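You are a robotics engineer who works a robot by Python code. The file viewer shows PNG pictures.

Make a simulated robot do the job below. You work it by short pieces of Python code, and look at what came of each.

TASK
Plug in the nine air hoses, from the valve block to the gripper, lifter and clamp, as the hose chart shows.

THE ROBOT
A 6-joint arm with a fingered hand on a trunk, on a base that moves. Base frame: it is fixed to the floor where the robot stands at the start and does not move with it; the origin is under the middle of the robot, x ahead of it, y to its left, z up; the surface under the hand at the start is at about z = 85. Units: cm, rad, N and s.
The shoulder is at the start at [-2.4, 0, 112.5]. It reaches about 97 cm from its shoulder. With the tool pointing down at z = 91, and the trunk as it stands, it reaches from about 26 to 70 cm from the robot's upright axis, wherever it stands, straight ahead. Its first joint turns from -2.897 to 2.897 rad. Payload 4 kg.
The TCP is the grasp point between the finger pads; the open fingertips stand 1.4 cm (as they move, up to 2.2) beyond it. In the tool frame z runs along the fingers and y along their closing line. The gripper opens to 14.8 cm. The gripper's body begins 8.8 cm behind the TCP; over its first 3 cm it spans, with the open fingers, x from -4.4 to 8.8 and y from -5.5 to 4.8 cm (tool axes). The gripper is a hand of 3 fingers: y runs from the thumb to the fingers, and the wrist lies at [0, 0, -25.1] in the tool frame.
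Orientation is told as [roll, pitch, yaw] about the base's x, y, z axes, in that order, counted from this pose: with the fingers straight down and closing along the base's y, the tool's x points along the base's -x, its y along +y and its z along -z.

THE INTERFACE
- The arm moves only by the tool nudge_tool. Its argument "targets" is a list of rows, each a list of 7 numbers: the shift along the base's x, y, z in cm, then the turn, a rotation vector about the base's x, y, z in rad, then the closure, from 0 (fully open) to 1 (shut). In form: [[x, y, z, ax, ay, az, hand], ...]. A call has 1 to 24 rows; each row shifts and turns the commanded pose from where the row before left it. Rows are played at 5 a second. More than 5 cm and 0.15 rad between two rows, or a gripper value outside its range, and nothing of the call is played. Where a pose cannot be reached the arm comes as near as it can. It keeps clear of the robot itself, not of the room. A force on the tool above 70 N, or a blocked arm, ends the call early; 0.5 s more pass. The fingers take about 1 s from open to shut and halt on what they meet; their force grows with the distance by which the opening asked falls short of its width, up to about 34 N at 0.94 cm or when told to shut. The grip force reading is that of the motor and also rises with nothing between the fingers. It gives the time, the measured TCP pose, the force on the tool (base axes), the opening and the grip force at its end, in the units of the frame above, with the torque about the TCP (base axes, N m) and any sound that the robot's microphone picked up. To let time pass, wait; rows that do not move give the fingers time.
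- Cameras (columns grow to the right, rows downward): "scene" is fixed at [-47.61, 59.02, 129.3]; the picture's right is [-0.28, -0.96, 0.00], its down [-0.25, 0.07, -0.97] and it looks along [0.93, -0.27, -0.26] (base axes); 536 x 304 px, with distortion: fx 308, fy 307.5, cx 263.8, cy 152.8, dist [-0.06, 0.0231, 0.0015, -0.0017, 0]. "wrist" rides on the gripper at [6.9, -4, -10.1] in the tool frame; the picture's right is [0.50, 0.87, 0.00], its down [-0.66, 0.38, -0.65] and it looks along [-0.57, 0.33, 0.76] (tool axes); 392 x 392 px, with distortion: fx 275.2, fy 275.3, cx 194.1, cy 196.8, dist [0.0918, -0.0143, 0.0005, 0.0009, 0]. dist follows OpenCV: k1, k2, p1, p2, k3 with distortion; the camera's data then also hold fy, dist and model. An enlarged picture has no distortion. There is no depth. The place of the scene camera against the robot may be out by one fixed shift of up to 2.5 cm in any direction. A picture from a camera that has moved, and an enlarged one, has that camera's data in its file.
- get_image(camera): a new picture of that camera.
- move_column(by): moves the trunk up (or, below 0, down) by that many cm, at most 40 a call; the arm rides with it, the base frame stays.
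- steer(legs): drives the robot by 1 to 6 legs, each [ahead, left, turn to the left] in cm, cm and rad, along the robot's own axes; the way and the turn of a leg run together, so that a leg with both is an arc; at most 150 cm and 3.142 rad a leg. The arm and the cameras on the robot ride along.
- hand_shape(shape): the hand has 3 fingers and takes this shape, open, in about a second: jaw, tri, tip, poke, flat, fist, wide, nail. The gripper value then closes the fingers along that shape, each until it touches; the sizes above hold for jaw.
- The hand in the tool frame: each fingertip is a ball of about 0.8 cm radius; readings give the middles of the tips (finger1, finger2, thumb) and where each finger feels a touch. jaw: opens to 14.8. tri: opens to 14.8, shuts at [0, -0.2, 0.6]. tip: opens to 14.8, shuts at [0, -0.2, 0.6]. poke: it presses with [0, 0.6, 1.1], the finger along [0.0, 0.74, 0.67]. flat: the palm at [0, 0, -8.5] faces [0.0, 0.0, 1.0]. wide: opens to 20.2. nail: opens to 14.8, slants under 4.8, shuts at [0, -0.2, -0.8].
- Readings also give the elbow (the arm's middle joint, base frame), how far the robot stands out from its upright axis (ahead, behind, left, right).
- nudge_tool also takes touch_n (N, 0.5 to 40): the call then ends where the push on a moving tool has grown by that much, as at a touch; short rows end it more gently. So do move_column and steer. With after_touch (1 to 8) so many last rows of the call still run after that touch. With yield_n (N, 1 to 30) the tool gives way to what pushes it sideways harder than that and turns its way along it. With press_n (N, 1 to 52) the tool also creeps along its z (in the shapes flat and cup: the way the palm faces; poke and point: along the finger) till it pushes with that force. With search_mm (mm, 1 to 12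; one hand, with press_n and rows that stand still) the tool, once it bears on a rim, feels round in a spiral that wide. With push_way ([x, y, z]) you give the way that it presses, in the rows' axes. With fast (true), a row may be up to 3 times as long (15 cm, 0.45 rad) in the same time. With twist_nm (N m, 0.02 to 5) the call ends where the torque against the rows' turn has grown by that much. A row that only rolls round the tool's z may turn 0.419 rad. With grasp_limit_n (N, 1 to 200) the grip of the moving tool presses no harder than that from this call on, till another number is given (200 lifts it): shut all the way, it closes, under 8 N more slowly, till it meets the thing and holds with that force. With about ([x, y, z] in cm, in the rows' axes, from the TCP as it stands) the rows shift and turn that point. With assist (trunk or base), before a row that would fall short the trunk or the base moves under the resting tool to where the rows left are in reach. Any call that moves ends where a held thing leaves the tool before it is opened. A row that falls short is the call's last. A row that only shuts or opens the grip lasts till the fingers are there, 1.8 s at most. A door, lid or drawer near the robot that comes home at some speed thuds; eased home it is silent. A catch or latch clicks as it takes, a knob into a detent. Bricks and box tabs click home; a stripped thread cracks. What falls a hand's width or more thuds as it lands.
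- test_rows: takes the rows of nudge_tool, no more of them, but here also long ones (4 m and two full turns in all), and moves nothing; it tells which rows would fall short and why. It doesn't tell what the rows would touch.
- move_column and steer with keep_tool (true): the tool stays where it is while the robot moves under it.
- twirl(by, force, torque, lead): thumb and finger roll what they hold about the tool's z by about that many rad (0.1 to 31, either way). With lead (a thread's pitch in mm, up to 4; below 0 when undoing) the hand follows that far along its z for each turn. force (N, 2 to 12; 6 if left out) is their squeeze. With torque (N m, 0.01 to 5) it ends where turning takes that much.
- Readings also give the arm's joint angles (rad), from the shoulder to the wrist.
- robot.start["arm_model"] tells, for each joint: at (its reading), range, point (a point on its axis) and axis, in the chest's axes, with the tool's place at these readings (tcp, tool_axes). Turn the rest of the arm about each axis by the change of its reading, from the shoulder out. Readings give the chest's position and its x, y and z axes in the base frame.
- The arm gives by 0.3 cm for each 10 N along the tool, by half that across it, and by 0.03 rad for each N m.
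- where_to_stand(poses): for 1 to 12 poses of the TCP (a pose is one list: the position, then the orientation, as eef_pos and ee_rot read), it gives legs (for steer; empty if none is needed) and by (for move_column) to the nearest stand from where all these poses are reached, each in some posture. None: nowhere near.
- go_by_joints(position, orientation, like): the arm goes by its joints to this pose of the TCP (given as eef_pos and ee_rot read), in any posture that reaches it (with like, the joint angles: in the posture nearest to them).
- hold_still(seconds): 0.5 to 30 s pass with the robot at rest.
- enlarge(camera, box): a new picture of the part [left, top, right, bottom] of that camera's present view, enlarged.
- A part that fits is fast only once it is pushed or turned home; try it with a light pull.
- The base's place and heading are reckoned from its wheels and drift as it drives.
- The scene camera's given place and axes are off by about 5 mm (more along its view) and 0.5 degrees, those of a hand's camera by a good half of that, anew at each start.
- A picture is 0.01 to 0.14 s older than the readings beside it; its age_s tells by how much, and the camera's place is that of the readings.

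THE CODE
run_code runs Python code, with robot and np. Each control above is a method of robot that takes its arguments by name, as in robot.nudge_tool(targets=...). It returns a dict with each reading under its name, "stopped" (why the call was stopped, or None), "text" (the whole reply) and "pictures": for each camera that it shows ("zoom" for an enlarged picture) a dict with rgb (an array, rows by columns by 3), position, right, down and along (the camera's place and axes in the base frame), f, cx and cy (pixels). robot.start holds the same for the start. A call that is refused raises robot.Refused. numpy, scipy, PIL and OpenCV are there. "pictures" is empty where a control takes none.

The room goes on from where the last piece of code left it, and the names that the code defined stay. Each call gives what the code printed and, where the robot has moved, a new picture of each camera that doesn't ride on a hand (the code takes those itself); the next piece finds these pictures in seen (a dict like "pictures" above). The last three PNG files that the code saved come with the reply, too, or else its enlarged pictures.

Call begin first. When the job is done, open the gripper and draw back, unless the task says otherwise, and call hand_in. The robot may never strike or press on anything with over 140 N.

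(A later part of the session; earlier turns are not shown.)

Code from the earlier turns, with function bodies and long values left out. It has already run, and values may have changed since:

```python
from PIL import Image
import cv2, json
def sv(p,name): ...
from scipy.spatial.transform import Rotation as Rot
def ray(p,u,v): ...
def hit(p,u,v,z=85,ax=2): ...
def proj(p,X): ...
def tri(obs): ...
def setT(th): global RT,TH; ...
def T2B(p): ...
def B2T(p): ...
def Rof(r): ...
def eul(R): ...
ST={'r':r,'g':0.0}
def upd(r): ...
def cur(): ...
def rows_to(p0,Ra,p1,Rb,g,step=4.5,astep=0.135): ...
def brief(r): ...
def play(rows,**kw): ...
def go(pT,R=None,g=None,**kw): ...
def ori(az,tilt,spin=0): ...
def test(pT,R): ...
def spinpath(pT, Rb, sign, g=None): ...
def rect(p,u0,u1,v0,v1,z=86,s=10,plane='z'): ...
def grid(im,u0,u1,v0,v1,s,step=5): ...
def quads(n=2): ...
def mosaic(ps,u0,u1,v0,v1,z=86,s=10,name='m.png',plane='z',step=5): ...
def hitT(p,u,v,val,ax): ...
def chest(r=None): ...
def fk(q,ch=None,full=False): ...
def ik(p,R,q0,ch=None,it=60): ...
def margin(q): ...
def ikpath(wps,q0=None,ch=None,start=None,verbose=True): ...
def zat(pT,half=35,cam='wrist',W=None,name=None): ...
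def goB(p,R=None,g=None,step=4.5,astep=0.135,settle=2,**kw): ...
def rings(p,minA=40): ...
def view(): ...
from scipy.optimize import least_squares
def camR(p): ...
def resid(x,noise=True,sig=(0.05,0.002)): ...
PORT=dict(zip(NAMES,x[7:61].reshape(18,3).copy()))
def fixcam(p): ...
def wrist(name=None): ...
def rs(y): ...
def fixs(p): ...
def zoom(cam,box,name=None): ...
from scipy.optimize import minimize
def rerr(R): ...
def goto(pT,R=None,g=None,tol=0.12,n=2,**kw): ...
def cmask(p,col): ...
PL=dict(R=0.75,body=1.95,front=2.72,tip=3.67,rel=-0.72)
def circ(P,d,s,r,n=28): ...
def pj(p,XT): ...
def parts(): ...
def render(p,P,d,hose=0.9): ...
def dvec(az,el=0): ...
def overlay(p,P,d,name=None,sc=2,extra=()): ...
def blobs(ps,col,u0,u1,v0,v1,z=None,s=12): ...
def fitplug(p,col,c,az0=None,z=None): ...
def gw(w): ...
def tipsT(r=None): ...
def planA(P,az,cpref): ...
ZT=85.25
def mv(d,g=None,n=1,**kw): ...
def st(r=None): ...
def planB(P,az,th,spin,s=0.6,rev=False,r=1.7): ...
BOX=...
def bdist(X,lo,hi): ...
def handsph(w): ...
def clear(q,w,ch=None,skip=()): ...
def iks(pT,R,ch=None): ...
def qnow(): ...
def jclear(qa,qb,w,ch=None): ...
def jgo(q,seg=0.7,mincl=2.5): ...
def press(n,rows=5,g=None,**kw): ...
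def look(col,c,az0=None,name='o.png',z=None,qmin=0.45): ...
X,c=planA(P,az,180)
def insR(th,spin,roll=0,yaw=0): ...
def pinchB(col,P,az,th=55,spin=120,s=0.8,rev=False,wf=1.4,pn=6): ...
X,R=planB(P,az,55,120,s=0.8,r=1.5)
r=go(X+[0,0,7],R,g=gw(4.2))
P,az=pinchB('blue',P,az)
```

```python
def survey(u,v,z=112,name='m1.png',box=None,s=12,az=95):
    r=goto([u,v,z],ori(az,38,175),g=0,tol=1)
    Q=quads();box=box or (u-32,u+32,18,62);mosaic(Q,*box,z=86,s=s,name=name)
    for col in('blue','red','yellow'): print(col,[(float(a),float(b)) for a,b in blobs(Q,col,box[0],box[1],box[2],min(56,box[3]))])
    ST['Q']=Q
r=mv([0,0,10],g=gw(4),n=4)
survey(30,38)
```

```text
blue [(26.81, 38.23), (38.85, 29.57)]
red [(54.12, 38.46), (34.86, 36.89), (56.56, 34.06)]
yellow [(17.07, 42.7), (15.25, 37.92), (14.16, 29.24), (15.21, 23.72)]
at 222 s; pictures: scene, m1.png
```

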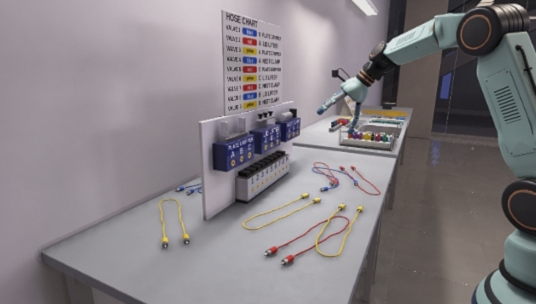

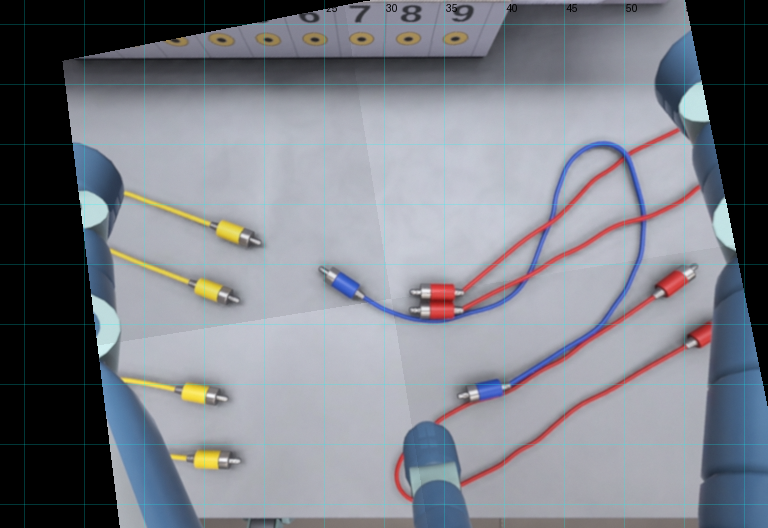

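```python
def pathclear(wps,w,mincl=1.5,skip=()):
    q=qnow();p0,Ra=cur();worst=(99,);mm=9;me=0
    for pT,Rb in wps:
        p1=T2B(pT); n=len(rows_to(p0,Ra,p1,Rb,0,2,0.1)); rv=Rot.from_matrix(Rb@Ra.T).as_rotvec()
        for k in range(1,n+1):
            q,e=ik(p0+(p1-p0)*k/n,Rot.from_rotvec(rv*k/n).as_matrix()@Ra,q);mm=min(mm,margin(q));me=max(me,e)
            tb=BOX.pop('table');c=clear(q,w,skip=skip);BOX['table']=tb
            worst=min(worst,c)
        p0,Ra=p1,Rb
    if worst[0]<mincl or mm<0.03 or me>0.01: raise Exception('path: %s margin %.2f err %.3f q %s'%(worst,mm,me,q))
    return worst
def shape(s):
    if ST['r']['shape']!=s: upd(robot.hand_shape(shape=s));ST['g']=0
def nailpick(col,c0,cpref,az0=None,lift=2.4):
    """hand must be above table, q6>0 branch"""
    X=np.array([c0[0],c0[1],ZT+7.]);R=ori(cpref,0,180)
    pathclear([(X+[0,0,3],R),(X,R)],8)
    go(X+[0,0,3],R,g=gw(8));shape('nail');go(X+[0,0,-1.5],R,g=gw(8))
    P,az=look(col,c0,az0,name=None);ims=[ST['ov']]
    X,c=planA(P,az,cpref);X[2]=ZT;R=ori(c,0,180)
    pathclear([(X+[0,0,4],R),(X,R)],7)
    go(X+[0,0,4],R,g=gw(3.6));mv([0,0,0],n=3)
    goto(X+[0,0,0.7],R,tol=0.15)
    r=go(X+[0,0,-0.8],R,step=0.2,touch_n=2.5);print('touch z',tipsT()[:,2],r.get('touch'))
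    ims.append(zoom('wrist',[100,100,300,300])['rgb'])
    r=press(3,rows=3)
    r=press(3,rows=10,g=1.0,grasp_limit_n=5)
    r=mv([0,0,lift],n=int(np.ceil(lift/0.8)));st()
    ims.append(zoom('wrist',[100,100,300,300])['rgb']);Image.fromarray(np.hstack(ims)).save('z1.png')
    ST['held']=dict(c=c,az=az)
    return P,az,c
def nailplace(c1,daz,z=89.5,via=()):
    c=ST['held']['c'];R=ori(c+daz,0,180);p0=B2T(cur()[0])
    pts=[np.array([v[0],v[1],z]) for v in via]+[np.array([c1[0],c1[1],z])]
    if len(pts)==1: pts=[(np.array([p0[0],p0[1],z])+pts[0])/2,pts[0]]
    wps=[(np.array([p0[0],p0[1],z]),cur()[1])]+[(p,ori(c+daz*(k+1)/len(pts),0,180)) for k,p in enumerate(pts)]+[(np.array([c1[0],c1[1],ZT+0.5]),R)]
    pathclear(wps,7)
    for p,Rr in wps:
        r=go(p,Rr,step=1.5,astep=0.1,settle=0)
        if r['stopped']: return r
    r=mv([0,0,-1.0],n=5,touch_n=2);st()
    mv([0,0,0],g=gw(2.6),n=5);mv([0,0,0],g=gw(3.6),n=3);mv([0,0,3],n=3);r=mv([0,0,3],g=gw(8),n=4)
    return r
pathclear([(np.array([27,36,100.]),ori(170,15,180))],15)
go([27,36,100],ori(170,15,180))
P,az,c=nailpick('blue',(26.8,38.2),232,142)
r=nailplace((27,47.5),-50)
P,az=look('blue',(27,47))
```

```text
plug blue [27.62 37.65 86.  ] az 146.1 q 0.87
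STOPPED stopped in row 8: the force on the tool changed by as much as was asked; the commanded pose now lies on the row's line, as far along as the tool got
touch z [85.85 85.84 85.88] None
T [26.65 37.86 87.14] F [-0.07  0.07  0.2 ] w 1.95 ff 3.5 tips [[1.45, 0.86, -0.94], [-1.57, 0.77, -0.88], [0.04, -1.67, -0.79]] touch [[0.83, 0.99, -0.76], [-1.06, 0.6, -0.83], [-0.3, -1.18, -0.8]] | None []
STOPPED stopped in row 5: the force on the tool changed by as much as was asked; the commanded pose now lies on the row's line, as far along as the tool got
T [26.72 47.4  84.9 ] F [ 0.8 -1.3  1.3] w 1.93 ff 4.0 tips [[1.44, 0.69, -0.93], [-1.49, 0.95, -0.9], [0.0, -1.66, -0.93]] touch [[0.86, 0.88, -0.77], [-0.99, 0.72, -0.78], [-0.27, -1.16, -0.85]] | stopped in row 5: the force on the tool changed by as much as was asked; the commanded pose now lies on the row's line, as far along as the tool got []
plug blue [27.44 46.44 86.  ] az 110.6 q 0.86
at 250 s; pictures: scene, z1.png, o.png
```

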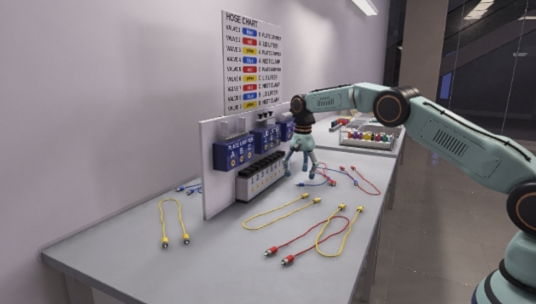

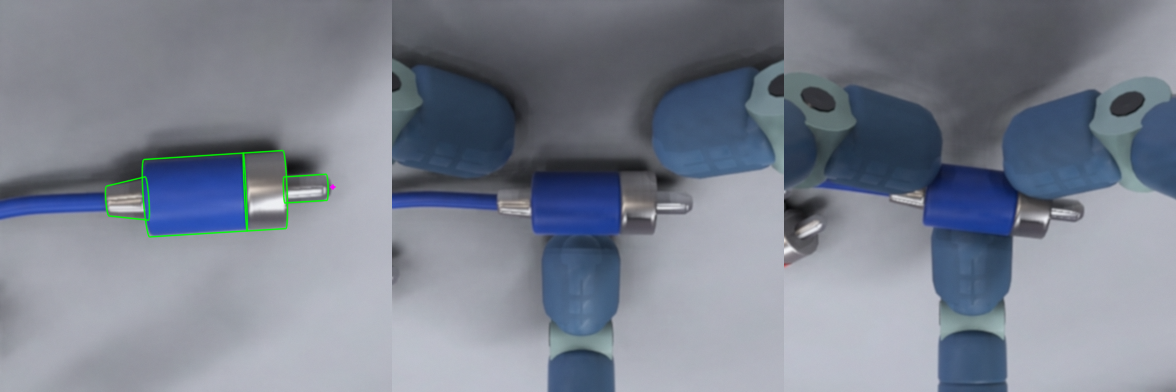

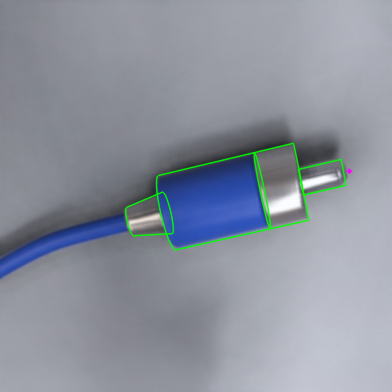

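```python
r=go([27,42,96]);shape('tri')
X,R=planB(P,az,55,120,s=0.8,r=1.5)
print(pathclear([(X+[0,-3,6],R),(X,R)],5))
mv([0,0,0],g=gw(4.2),n=4)
r=go(X+[0,-3,6],R);brief(r)
P,az=pinchB('blue',P,az)
Z=zat(B2T(cur()[0])+[0,0,0],20,'scene',name='z3.png')
```

```text
(6.94, 'valve', 'tip')
T [27.17 44.32 93.09] rot [0.622, 0.785, -1.164] F [1.09 0.88 0.5 ] w 4.17 ff 0.0 stop None q [0.738, 0.543, 0.0, 1.669, 1.48, 0.916, -1.094]
plug blue [27.53 46.01 86.  ] az 110.3 q 0.77
STOPPED stopped in row 6: the force on the tool changed by as much as was asked; the commanded pose now lies on the row's line, as far along as the tool got
touch z [88.6  85.96 85.87] [None, None, [-0.43, -2.4, 1.52]]
STOPPED stopped in row 3: the held thing left the tool; the commanded pose is now the measured one
T [27.34 46.54 86.64] F [ 0.24 -0.75  5.76] w 1.25 ff 0.6 tips [[1.09, 0.56, 0.41], [-0.94, 0.93, 0.6], [0.0, -1.2, 0.48]] touch [None, [-0.78, 0.44, 0.77], [-0.42, -1.03, 1.22]] | None []
tips z [87.41 86.01 85.87]
STOPPED stopped in row 3: the held thing left the tool; the commanded pose is now the measured one
T [27.37 46.63 87.93] F [-0.   -0.14  0.  ] w 1.41 ff 0.1 tips [[1.29, 0.67, 0.52], [-1.34, 0.72, 0.6], [-0.04, -1.5, 0.56]] touch None | stopped in row 3: the held thing left the tool; the commanded pose is now the measured one []
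at 272 s; pictures: scene, z1.png, z3.png
```

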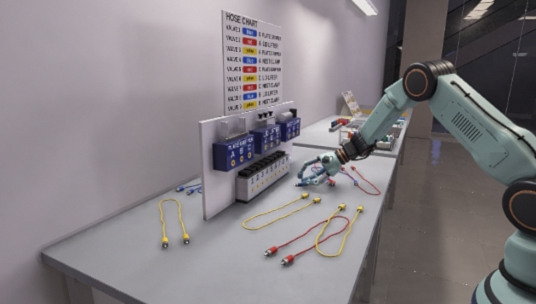

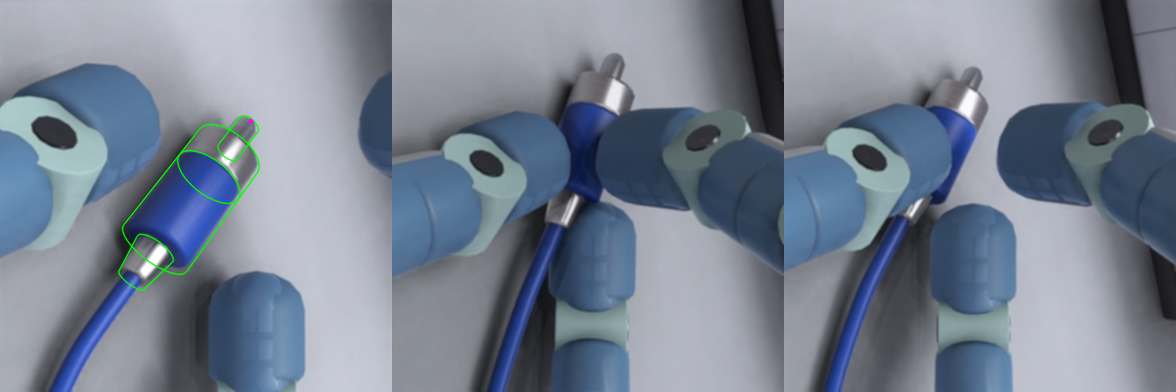

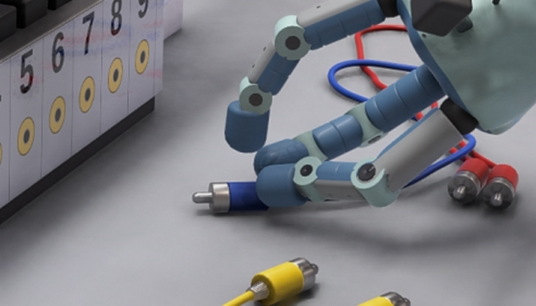

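```python
Zp=ST['Z'];im=np.asarray(Zp['rgb'])
for nm,(u,v) in dict(plug=(180,215),plughi=(190,195),plugedge=(205,225),fing=(100,100),fingdark=(370,130),fing2=(260,320),shadow=(200,300),shadow2=(120,190),table=(300,200),hub=(30,170)).items(): print(nm,im[v,u])
def cmask(p,col):
    im=np.asarray(p['rgb']).astype(np.float32)+3;R,G,B=im[...,0],im[...,1],im[...,2]
    if col=='yellow': s=(np.minimum(R,G*1.15)-B)/(R+1)/0.45-0.1
    elif col=='red': s=(R-np.maximum(G,B))/(R+1)/0.45-0.1
    else: s=((B-G)-1.3*np.maximum(G-R,0))/(B+1)/0.22-0.25
    return np.clip(s,0,1)
def fmask(p):
    im=np.asarray(p['rgb']).astype(np.float32)+3;R,G,B=im[...,0],im[...,1],im[...,2]
    m=(((G-R)/(G+1)>0.10)&((B-G)<1.7*(G-R))).astype(np.uint8)
    m=cv2.morphologyEx(m,cv2.MORPH_OPEN,np.ones((7,7),np.uint8))
    return cv2.dilate(m,np.ones((5,5),np.uint8)).astype(np.float32)
def fitplug(p,col,c,az0=None,z=None):
    z=z or ZT+0.75;Wt=(1-2*cmask(p,col))*(1-fmask(p));c=np.array([c[0],c[1],z])
    def cost(y):
        d=dvec(y[2]*20);r=render(p,np.array([y[0],y[1],z])-d*PL['body']/2,d);return float((r*Wt).sum())
    azs=np.arange(0,360,10) if az0 is None else az0+np.arange(-30,31,10)
    cs=sorted((cost([c[0],c[1],a/20]),a) for a in azs)
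    starts=[cs[0][1]]+([cs[0][1]+180] if az0 is None else [])
    res=[]
    for a in starts:
        y0=np.array([c[0],c[1],a/20])
        for sc in(0.25,0.1):
            s=minimize(cost,y0,method='Nelder-Mead',options=dict(initial_simplex=np.vstack([y0,y0+sc*np.eye(3)]),xatol=0.01,fatol=1));y0=s.x
        res.append(s)
    res.sort(key=lambda s:s.fun);y=res[0].x;az=(y[2]*20+180)%360-180;d=dvec(az);P=np.array([y[0],y[1],z])-d*PL['body']/2
    return P,az,-res[0].fun/render(p,P,d).sum()
for z in (85.8,86.0,86.2):
    P_,az_,q_=fitplug(Zp,'blue',(27.2,47),110,z);print(z,P_,az_,q_)
P_,az_,q_=fitplug(Zp,'blue',(27.2,47),110)
M=cmask(Zp,'blue');F=fmask(Zp)
Image.fromarray(np.hstack([overlay(Zp,P_,dvec(az_),sc=2),cv2.resize((np.stack([F,M,M],-1)*255).astype(np.uint8),None,fx=2,fy=2)])).save('z1.png')
```

```text
plug [ 76 100 185]
plughi [ 51  80 169]
plugedge [ 50  86 189]
fing [ 84 117 154]
fingdark [49 68 93]
fing2 [ 90 119 155]
shadow [51 53 58]
shadow2 [120 122 129]
table [190 193 204]
hub [ 99 139 180]
85.8 [27.6  46.17 85.8 ] 110.87286220081171 0.8513026242141929
86.0 [27.53 46.01 86.  ] 110.6234761580929 0.8076205502673653
86.2 [27.46 45.86 86.2 ] 110.26143654644875 0.7590510898282424
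at 272 s; pictures: z1.png
```

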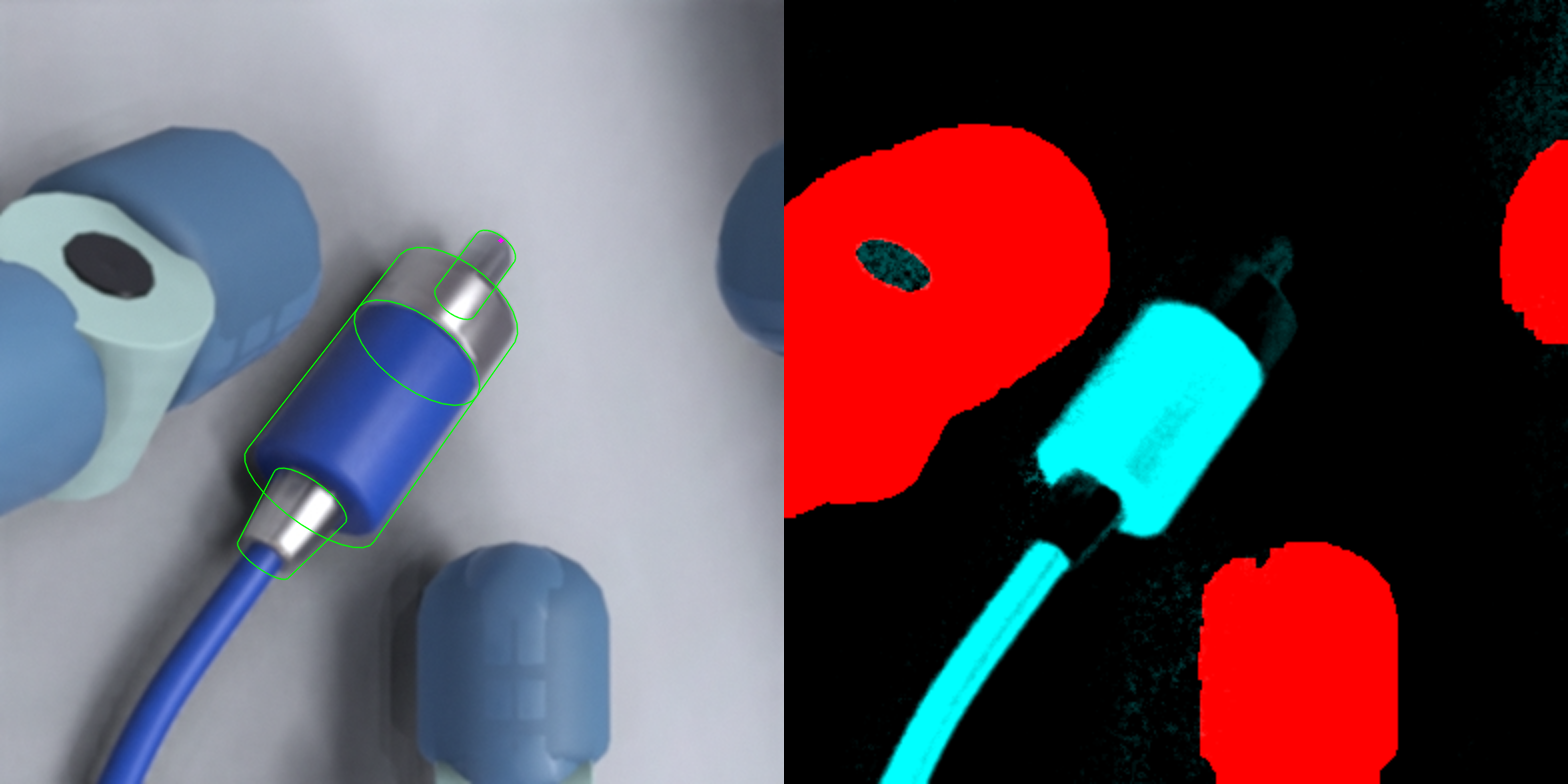

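```python
ZT=84.95; PL['R']=0.73
def pinchB(col,P,az,th=56,spin=120,s=1.1,rev=False,wf=1.4,pn=7):
    X,R=planB(P,az,th,spin,s=s,rev=rev,r=1.5)
    r=goto(X+[0,0,1.6],R,g=gw(4.2),tol=0.2)
    P,az=look(col,(P+dvec(az))[:2],az0=az,name=None,z=85.65);ims=[ST['ov']]
    X,R=planB(P,az,th,spin,s=s,rev=rev,r=1.5)
    r=goto(X+[0,0,1.1],R,g=gw(3))
    r=go(X+[0,0,-0.4],R,step=0.2,touch_n=3);print('touch z',tipsT()[:,2],r.get('touch'))
    for w in [2.3,1.9,wf]:
        r=mv([0,0,0],g=gw(w),n=3,grasp_limit_n=200)
        r=press(pn)
    st();tp=tipsT();print('tips z',tp[:,2],'s',(tp-P)@dvec(az));ims.append(zoom('wrist',[110,90,290,270])['rgb'])
    r=mv([0,0,0.9],n=3);r=mv([0,0,1.5],n=3);st()
    ims.append(zoom('wrist',[110,90,290,270])['rgb'])
    Image.fromarray(np.hstack(ims)).save('z1.png')
    return P,az
P=np.array([27.6,47,85.7])
P,az=pinchB('blue',P,105)
Z=zat(B2T(cur()[0])+[0,0,0],20,'scene',name='z3.png')
```

```text
plug blue [27.52 46.76 85.65] az 121.7 q 0.79
STOPPED stopped in row 7: the force on the tool changed by as much as was asked; the commanded pose now lies on the row's line, as far along as the tool got
touch z [88.72 85.99 85.96] [None, None, [-0.5, -2.33, 1.52]]
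STOPPED stopped in row 3: the held thing left the tool; the commanded pose is now the measured one
T [27.09 47.41 86.74] F [-0.23 -0.44  6.77] w 1.66 ff 9.9 tips [[0.55, 0.24, 0.1], [-0.72, 0.94, 0.3], [-0.05, -1.37, 0.47]] touch [[0.3, 0.26, 0.85], [-0.58, 0.47, 0.54], [-0.34, -0.89, 0.6]] | None []
tips z [87.18 86.44 85.88] s [1.2  0.95 0.77]
T [27.05 47.51 89.  ] F [0.29 0.27 0.1 ] w 1.45 ff 2.7 tips [[0.73, 0.38, 0.29], [-0.93, 0.9, 0.54], [-0.05, -1.37, 0.47]] touch [None, [-0.85, 0.3, 0.57], [-0.4, -1.04, 0.64]] | None []
at 288 s; pictures: scene, z1.png, z3.png
```

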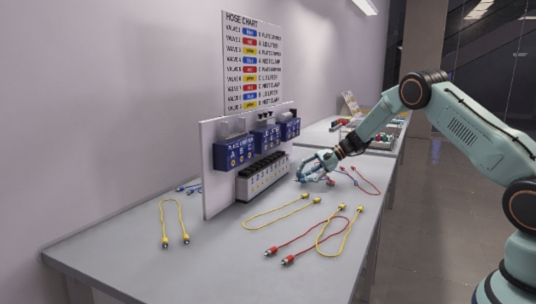

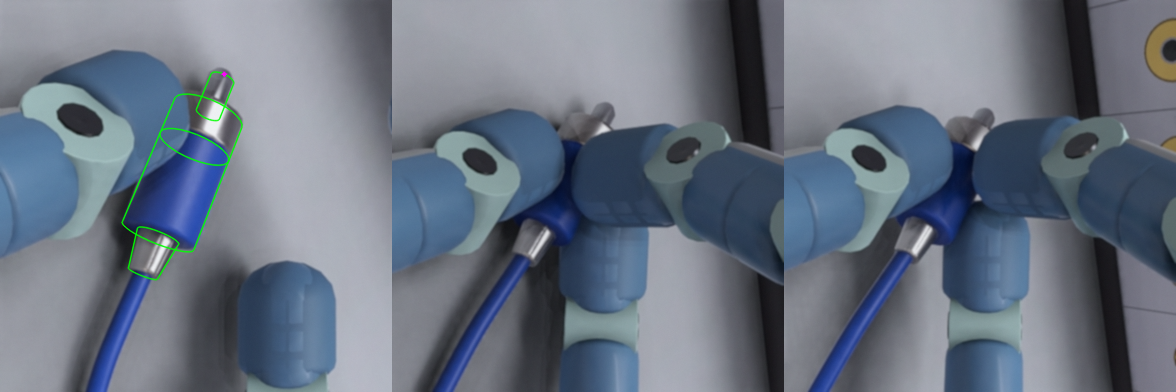

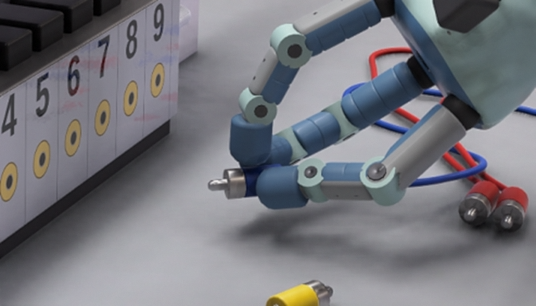

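```python
def held_nom(th=56,spin=120,s=0.95):
    # plug back-face point and axis in tool frame, from fingertips
    ft=np.array(ST['r']['fingertips']);side=[1,2] if spin==120 else [0,1]
    m=ft[side].mean(0);d=ori(90,th,spin).T@T2B([0,1,0])
    return m-d*s,d
def setheld(P,d):
    p,R=cur();ST['hp']=R.T@(T2B(P)-p);ST['hd']=R.T@T2B(d)
def heldT():
    p,R=cur();return B2T(p+R@ST['hp']),B2T(R@ST['hd'])
def tcpfor(tip,R): return np.array(tip)-B2T(R@(ST['hp']+ST['hd']*PL['tip']))
def duo(X,hw=38,hs=9,name='z1.png',ov=True,extra=()):
    W=wrist();Zw=zat(X,hw,W=W);Zs=zat(X,hs,'scene');P,d=heldT() if ov else (None,None)
    a=overlay(Zw,P,d,sc=2,extra=extra);b=overlay(Zs,P,d,sc=2,extra=extra)
    b=np.vstack([b,np.zeros((a.shape[0]-b.shape[0],b.shape[1],3),np.uint8)])[:,144:928]
    Image.fromarray(np.hstack([a,b])).save(name);ST['Zw'],ST['Zs']=Zw,Zs
ST['hp'],ST['hd']=held_nom()
R=insR(56,120,20)
wps=[(np.array([24,47,92.]),ori(110,56,120)),(tcpfor(PORT['V1']+[5,-5,2],R),R),(tcpfor(PORT['V1']+[0,-2,0],R),R)]
print(pathclear(wps,1.5,mincl=1))
for p,Rr in wps:
    r=go(p,Rr,step=1.2,astep=0.05);st()
    if r['stopped']:break
duo(heldT()[0]+[0,3,0],hw=75,hs=14,extra=[PORT['V1']])
```

```text
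(2.61, 'valve', 'tip')
STOPPED stopped in row 4: the held thing left the tool; the commanded pose is now the measured one
T [26.02 47.44 89.85] F [-0.58 -0.26  0.4 ] w 1.36 ff 0.1 tips [[1.17, 0.66, 0.6], [-1.14, 0.69, 0.61], [-0.03, -1.5, 0.62]] touch None | stopped in row 4: the held thing left the tool; the commanded pose is now the measured one []
at 289 s; pictures: scene, z1.png
```

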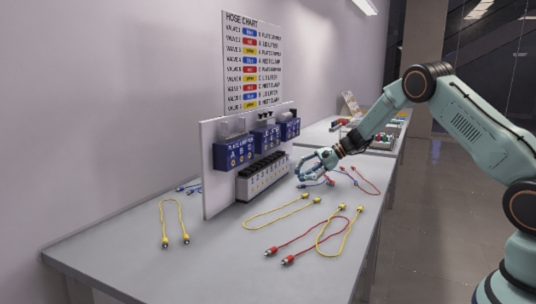

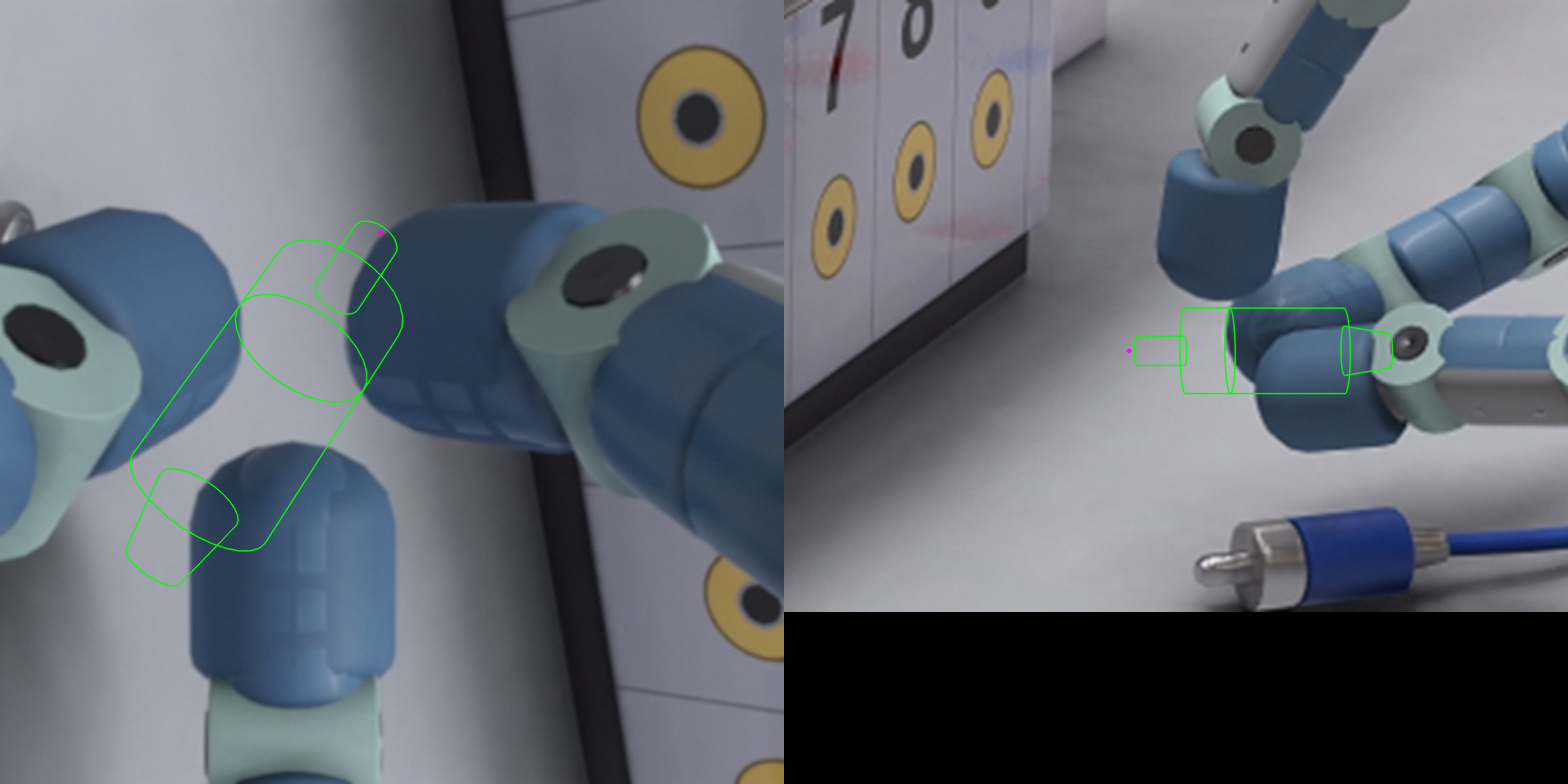

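```python
def pinchB(col,P,az,th=57,spin=240,s=1.15,rev=False,wf=1.2,pn=8,lim=3.5,hov=1.6):
    X,R=planB(P,az,th,spin,s=s,rev=rev,r=1.5)
    r=goto(X+[0,0,hov],R,g=gw(4.6),tol=0.2)
    P,az=look(col,(P+dvec(az))[:2],az0=az,name=None,z=85.65);ims=[ST['ov']]
    X,R=planB(P,az,th,spin,s=s,rev=rev,r=1.5)
    r=goto(X+[0,0,1.1],R,g=gw(3))
    r=go(X+[0,0,-0.4],R,step=0.2,touch_n=3);print('touch z',tipsT()[:,2],r.get('touch'))
    mv([0,0,0.15])
    r=mv([0,0,0],g=gw(2.1),n=4,grasp_limit_n=lim)
    r=press(4);st();print('tips z',tipsT()[:,2])
    r=press(4,rows=8,g=gw(wf));st();print('tips z',tipsT()[:,2])
    r=press(pn,rows=8)
    st();tp=tipsT();print('tips z',tp[:,2],'s',(tp-P)@dvec(az));ims.append(zoom('wrist',[110,90,290,270])['rgb'])
    r=mv([0,0,0.9],n=3);r=mv([0,0,0.8],n=2);st()
    ims.append(zoom('wrist',[110,90,290,270])['rgb'])
    Image.fromarray(np.hstack(ims)).save('z1.png')
    return P,az
r=go([27,44,95],g=gw(6))
r=go([27,44,95],ori(110,45,180),g=gw(8))
P,az=look('blue',(27,47.5),z=85.65,name='o.png')
X,R=planB(P,az,57,240,s=1.1,r=1.5)
print(pathclear([(X+[0,-2,6],R),(X,R)],5))
r=go(X+[0,-2,6],R,g=gw(4.6));brief(r)
P,az=pinchB('blue',P,az)
Z=zat(B2T(cur()[0])+[0,0,0],14,'scene',name='z3.png')
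```

```text
plug blue [26.17 45.61 85.65] az 134.5 q 0.88
(8.06, 'valve', 'cam')
T [25.31 44.46 92.82] rot [-0.99, -0.002, -3.114] F [0.59 0.55 0.  ] w 4.64 ff 0.0 stop None q [0.759, 0.717, 0.0, 1.358, 1.223, 1.274, 1.002]
plug blue [26.17 45.59 85.65] az 135.2 q 0.93
STOPPED stopped in row 6: the force on the tool changed by as much as was asked; the commanded pose now lies on the row's line, as far along as the tool got
touch z [85.82 85.88 88.7 ] [[2.3, 1.7, 1.07], [-2.24, 1.79, 1.14], None]
T [25.4  46.4  86.86] F [ 0.26 -0.26  1.27] w 2.12 ff 0.0 tips [[1.47, 0.81, 0.56], [-1.62, 0.83, 0.62], [-0.02, -1.83, 0.67]] touch [[1.86, 1.52, 1.01], [-1.92, 1.58, 1.15], None] | None []
tips z [85.87 85.83 88.03]
T [25.38 46.5  86.73] F [ 0.32 -0.17 -0.37] w 1.9 ff 4.0 tips [[1.37, 0.67, 0.57], [-1.4, 0.72, 0.49], [0.09, -1.54, 0.43]] touch [[0.62, 0.72, 0.53], [-0.74, 0.81, 0.47], None] | None []
tips z [85.85 85.87 87.79]
T [25.5  46.35 86.57] F [ 0.74 -1.19  5.43] w 1.91 ff 3.5 tips [[1.26, 0.2, 0.39], [-1.43, 0.36, 0.39], [0.09, -1.54, 0.43]] touch [[2.76, 2.0, -0.39], [-2.88, 2.01, -0.36], None] | None []
tips z [86.18 86.06 87.62] s [1.23 1.15 2.22]
T [25.25 46.4  87.88] F [-0.89  0.81 -0.4 ] w 1.92 ff 3.9 tips [[1.31, 0.6, 0.55], [-1.4, 0.61, 0.55], [0.09, -1.54, 0.43]] touch [[0.66, 0.71, 0.45], [-0.84, 0.69, 0.52], None] | None []
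at 315 s; pictures: scene, o.png, z1.png, z3.png
```

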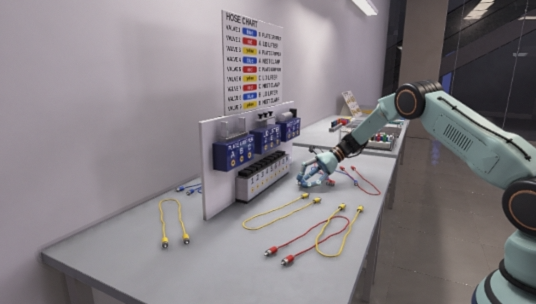

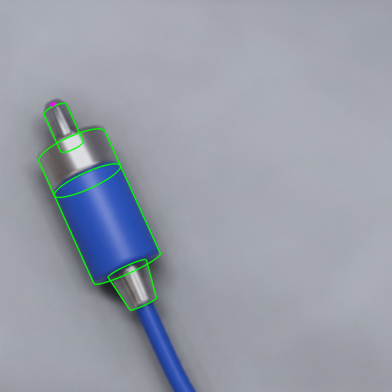

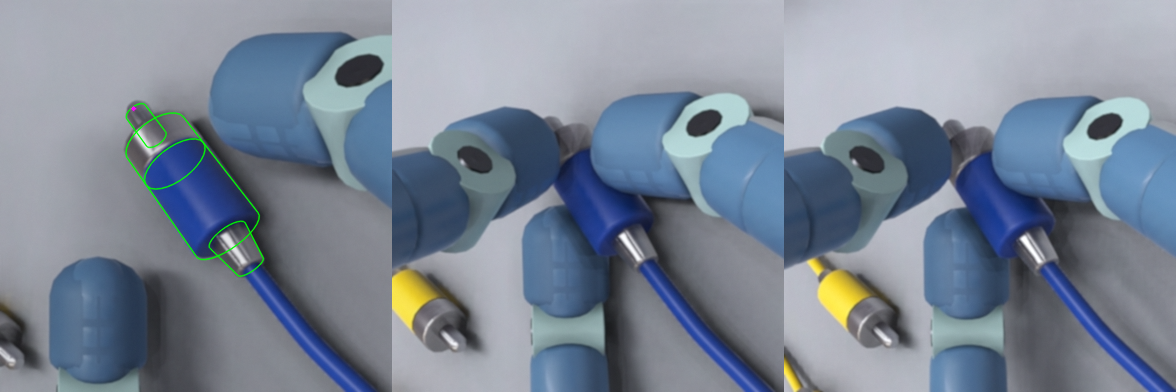

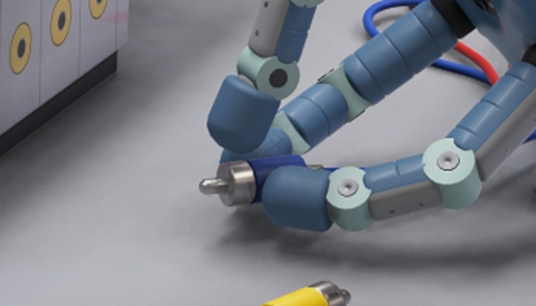

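```python
ims=[zoom('wrist',[140,110,260,230])['rgb']]
for k in range(2):
    r=upd(robot.hold_still(seconds=5));st();ims.append(zoom('wrist',[140,110,260,230])['rgb'])
Image.fromarray(np.hstack(ims)).save('z1.png')
```

```text
T [25.24 46.4  87.86] F [-0.04 -0.08 -0.22] w 1.92 ff 2.8 tips [[1.31, 0.6, 0.55], [-1.4, 0.61, 0.55], [0.09, -1.54, 0.43]] touch [[0.71, 0.52, 0.53], [-0.8, 0.75, 0.54], None] | None []
T [25.24 46.4  87.86] F [ 0.01 -0.04 -0.18] w 1.92 ff 3.8 tips [[1.31, 0.6, 0.55], [-1.4, 0.61, 0.55], [0.09, -1.54, 0.43]] touch [[0.64, 0.68, 0.47], [-0.82, 0.68, 0.54], None] | None []
at 327 s; pictures: scene, z1.png
```

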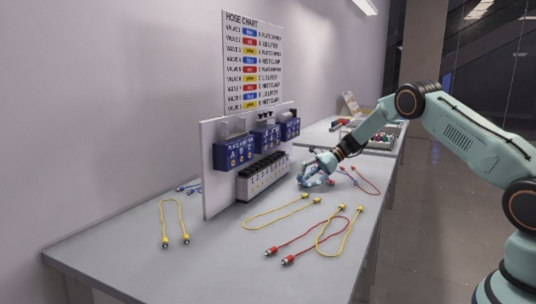

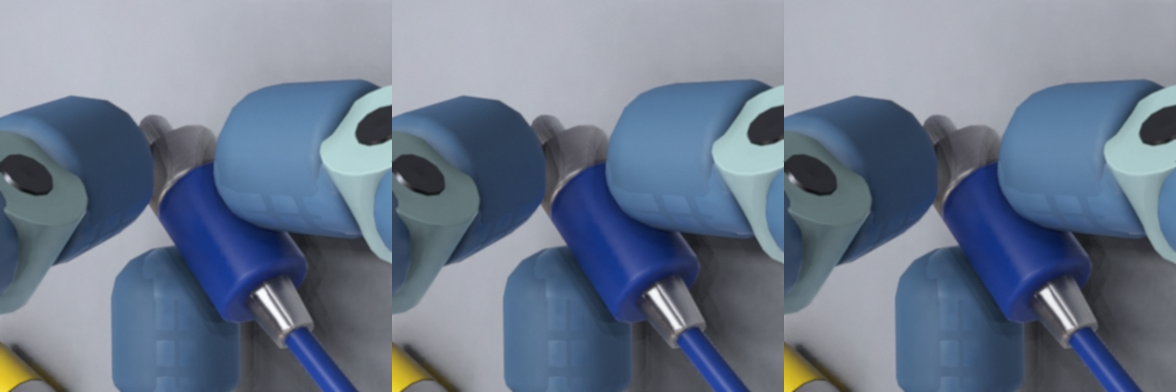

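```python
ST['hp'],ST['hd']=held_nom(57,240,1.2)
R=insR(57,240,15)
wps=[(B2T(cur()[0])+[0,0,3],cur()[1]),(np.array([18,48,92.]),ori(110,57,240)),(tcpfor(PORT['V1']+[3,-4,1],R),R),(tcpfor(PORT['V1']+[0,-2,0],R),R)]
print(pathclear(wps,1.9,mincl=1))
for p,Rr in wps:
    r=go(p,Rr,step=1.0,astep=0.05);st()
    if r['stopped']:break
duo(heldT()[0]+[0,3,0],hw=75,hs=14,extra=[PORT['V1']])
```

```text
(2.28, 'valve', 'tip')
T [25.49 46.54 90.73] F [ 0.09 -0.31 -0.06] w 1.92 ff 3.7 tips [[1.31, 0.6, 0.55], [-1.4, 0.61, 0.55], [0.09, -1.54, 0.43]] touch [[0.68, 0.6, 0.54], [-0.73, 0.77, 0.43], None] | None []
T [17.99 47.97 92.02] F [ 0.07  0.13 -0.28] w 1.92 ff 3.6 tips [[1.39, 0.61, 0.5], [-1.4, 0.61, 0.55], [0.09, -1.54, 0.43]] touch [[0.71, 0.72, 0.52], [-0.77, 0.66, 0.59], None] | None []
T [ 9.99 50.64 91.01] F [ 0.2   0.13 -0.11] w 1.92 ff 3.7 tips [[1.39, 0.61, 0.5], [-1.38, 0.75, 0.58], [0.09, -1.54, 0.43]] touch [[0.7, 0.71, 0.5], [-0.72, 0.63, 0.64], None] | None []
T [ 7.16 52.47 89.56] F [-0.03  0.35  0.35] w 1.92 ff 3.1 tips [[1.39, 0.61, 0.5], [-1.38, 0.75, 0.58], [0.09, -1.54, 0.43]] touch [[0.68, 0.76, 0.52], [-0.71, 0.65, 0.64], None] | None []
at 336 s; pictures: scene, z1.png
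```

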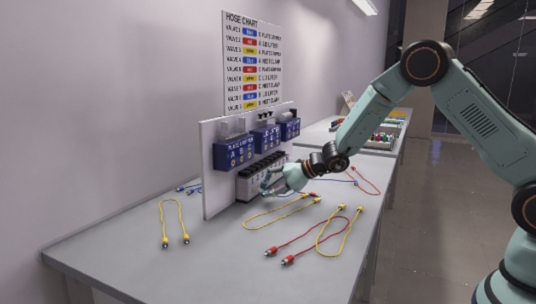

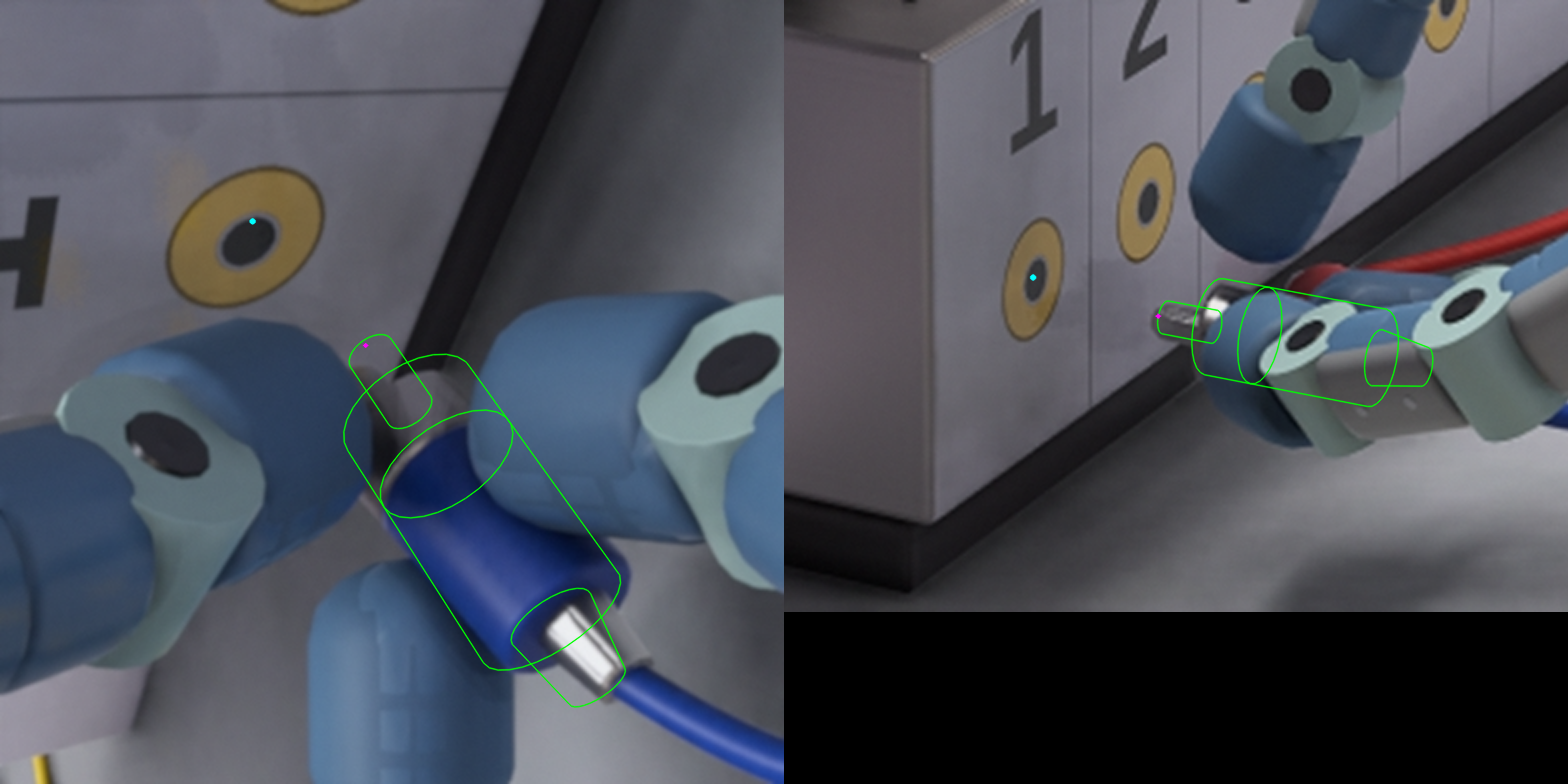

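```python
def anchor(p,X,uv):
    p=dict(p);o,d=ray(p,*uv);XB=T2B(X);t=(XB-o)@d;p['position']=o+(XB-(o+d*t));return p
def portpx(p,X):
    e=pj(p,X)[0];c=[r for r in rings(p,200) if np.hypot(r[0]-e[0],r[1]-e[1])<0.45*r[2]]
    return c[0][:2] if c else None
def wpx(x,y): return ((x+.5)/2-.5,(y+.5)/2-.5)
def spx(x,y): return ((x-784+144+.5)/2-.5,(y+.5)/2-.5)
def fitheld(port,tipW=None,tipS=None,tailW=None,side=(0,1),pW=None,pS=None,tailS=None):
    X=PORT[port];Zw,Zs=ST['Zw'],ST['Zs']
    pW=wpx(*pW) if pW else portpx(Zw,X);pS=spx(*pS) if pS else portpx(Zs,X)
    if pW is not None: ST['offW']=anchor(Zw,X,pW)['position']-Zw['position']
    if pS is not None: ST['offS']=anchor(Zs,X,pS)['position']-Zs['position']
    Aw=dict(Zw);Aw['position']=Zw['position']+ST['offW'];As=dict(Zs);As['position']=Zs['position']+ST.get('offS',0)
    mid=tipsT()[list(side)].mean(0)+B2T(ST['offW'])
    P0,d0=heldT()
    def f(y):
        d=dvec(y[3],y[4]);P=y[:3];o=[]
        if tipW: o+=list((pj(Aw,P+d*(PL['tip']-0.05))[0]-wpx(*tipW))/3)
        if tailW: o+=list((pj(Aw,P+d*PL['rel'])[0]-wpx(*tailW))/3)
        if tipS: o+=list((pj(As,P+d*(PL['tip']-0.05))[0]-spx(*tipS))/1.5)
        if tailS: o+=list((pj(As,P+d*PL['rel'])[0]-spx(*tailS))/1.5)
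        e=(mid-P)-((mid-P)@d)*d;o+=list(e/0.2);o+=list((d-d0)/0.25)
        return np.array(o)
    s=least_squares(f,np.r_[P0,np.degrees(np.arctan2(d0[1],d0[0])),np.degrees(np.arcsin(d0[2]))]);y=s.x;d=dvec(y[3],y[4])
    setheld(y[:3],d);print('tip-port',y[:3]+d*PL['tip']-X,'az %.1f el %.1f'%(y[3],y[4]),'res',s.fun,'offW',B2T(ST['offW']),'s',(mid-y[:3])@d)
    return Aw,As
Aw,As=fitheld('V1',tipW=(352,355),tipS=(1152,318),tailW=(630,682))
```

```text
tip-port [ 0.07 -1.99 -0.26] az 89.8 el 7.8 res [ 0.24  0.45 -0.64 -0.75  0.58 -0.08  1.08 -0.14  0.97  0.03 -0.04  0.55] offW [ 0.15  0.07 -0.08] s 1.1036946230940443
at 336 s; pictures: none, as the robot has not moved
```

```python
def align(port,gap,el=0,az=90,tol=0.08,n=3):
    P,d=heldT();dn=dvec(az,el);ax=np.cross(d,dn);ang=np.arcsin(np.linalg.norm(ax))
    R=Rot.from_rotvec(T2B(ax/(np.linalg.norm(ax)+1e-9)*ang)).as_matrix()@cur()[1]
    X=tcpfor(PORT[port]-[0,gap,0],R)
    r=goto(X,R,tol=tol,n=n,step=0.6,astep=0.04)
    P,d=heldT();print('tip-port',P+d*PL['tip']-PORT[port],d);return r
r=align('V1',0.5,el=3);st()
duo(PORT['V1']+[0,-1.5,0],hw=75,hs=9,extra=[PORT['V1']])
```

```text
tip-port [ 0.02 -0.43  0.04] [0.   1.   0.05]
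T [ 7.11 54.1  90.07] F [ 0.15  0.28 -0.12] w 1.92 ff 3.4 tips [[1.38, 0.61, 0.49], [-1.27, 0.73, 0.47], [0.09, -1.54, 0.43]] touch [[0.77, 0.85, 0.5], [-0.63, 0.7, 0.59], None] | None []
at 340 s; pictures: scene, z1.png
```

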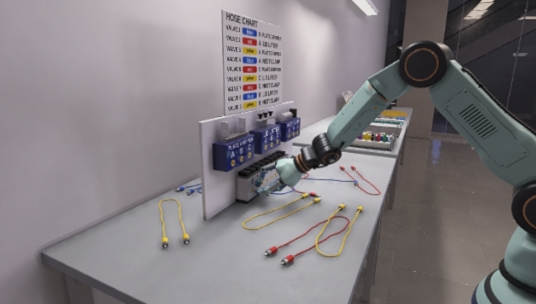

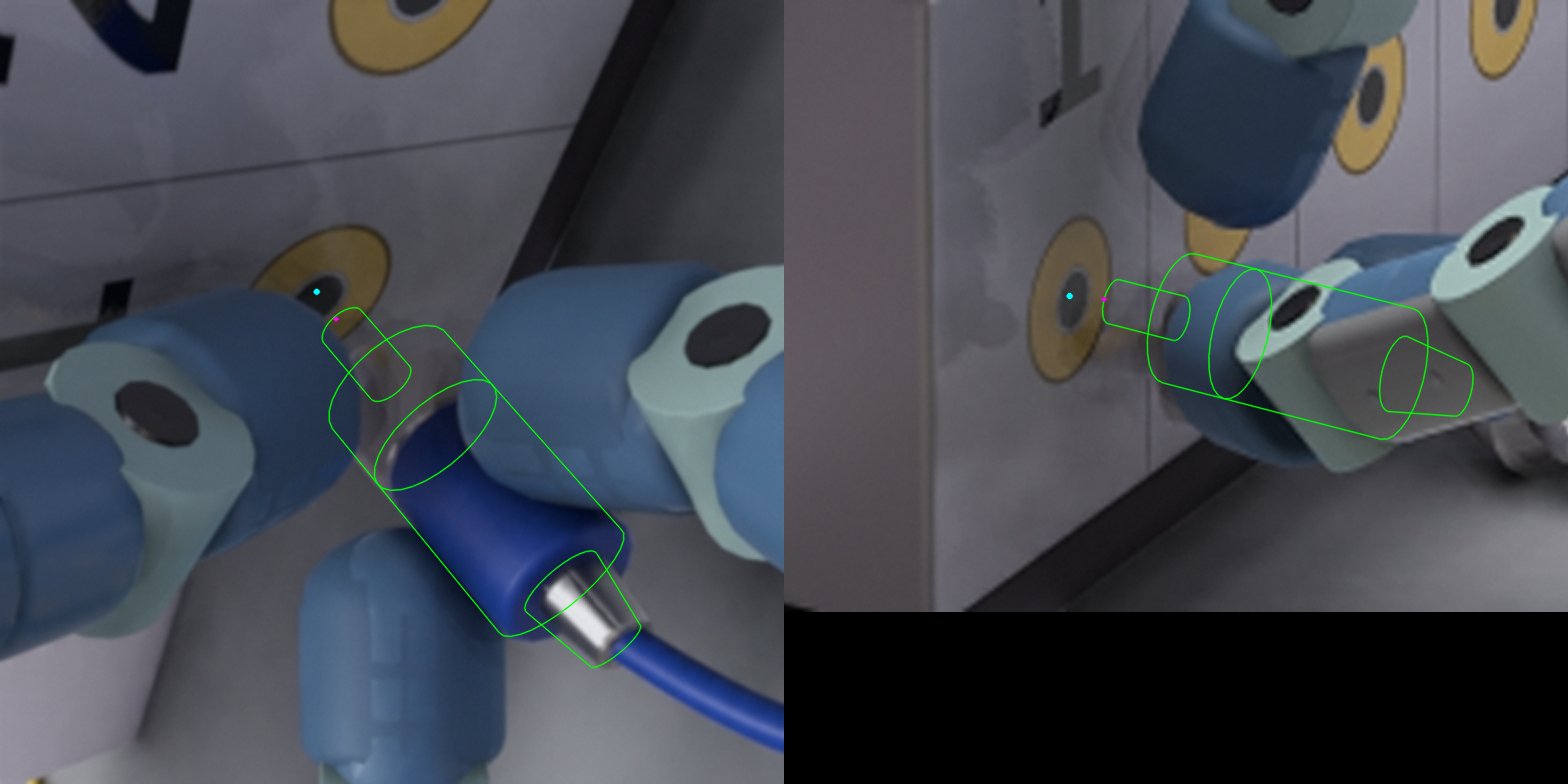

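```python
def tipoff(port):
    P,d=heldT();return P+d*PL['tip']-PORT[port]
def snd(r): return [l for l in r['text'].split('\n') if any(k in l.lower() for k in('sound','heard','click','microph','thud'))]
ims=[]
for k in range(7):
    r=play([list(T2B([0,0.2,0]))+[0,0,0,ST['g']]]+[[0,0,0,0,0,0,ST['g']]]*4)
    F=B2T(r['mean force']);print(k,tipoff('V1'),'F',F,'ff',r['finger_force'],'w',r['gripper_width'],r.get('touch'),snd(r),r['stopped'])
    if k in(2,4): ims.append(zat(PORT['V1']+[0,-1.5,0],70)['rgb'])
    if F[1]<-2.5 or r['stopped']: break
duo(PORT['V1']+[0,-1.5,0],hw=75,hs=9,extra=[PORT['V1']])
```

```text
0 [-0.07 -0.25  0.12] F [ 0.31  0.07 -0.06] ff 0.0 w 1.17 None [] None
1 [-0.14 -0.11  0.07] F [ 0.05 -0.12  0.13] ff 0.1 w 1.17 None [] None
2 [-0.14 -0.09  0.09] F [ 0.32 -0.07  0.22] ff 0.1 w 1.17 None [] None
3 [-0.06  0.33  0.17] F [-0.12 -0.53 -0.13] ff 0.1 w 1.17 None [] None
4 [-0.11  0.54  0.26] F [ 0.21  0.06 -0.08] ff 0.0 w 1.17 None [] None
5 [-0.11  0.58  0.21] F [ 0.5  -1.36  0.09] ff 0.1 w 1.16 [None, None, [-0.41, -1.34, 1.47]] [] None
6 [-0.26  0.72  0.17] F [ 0.09 -5.64  1.33] ff 0.0 w 1.17 [None, None, [-0.22, -1.39, 1.43]] [] None
at 350 s; pictures: scene, z1.png
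```

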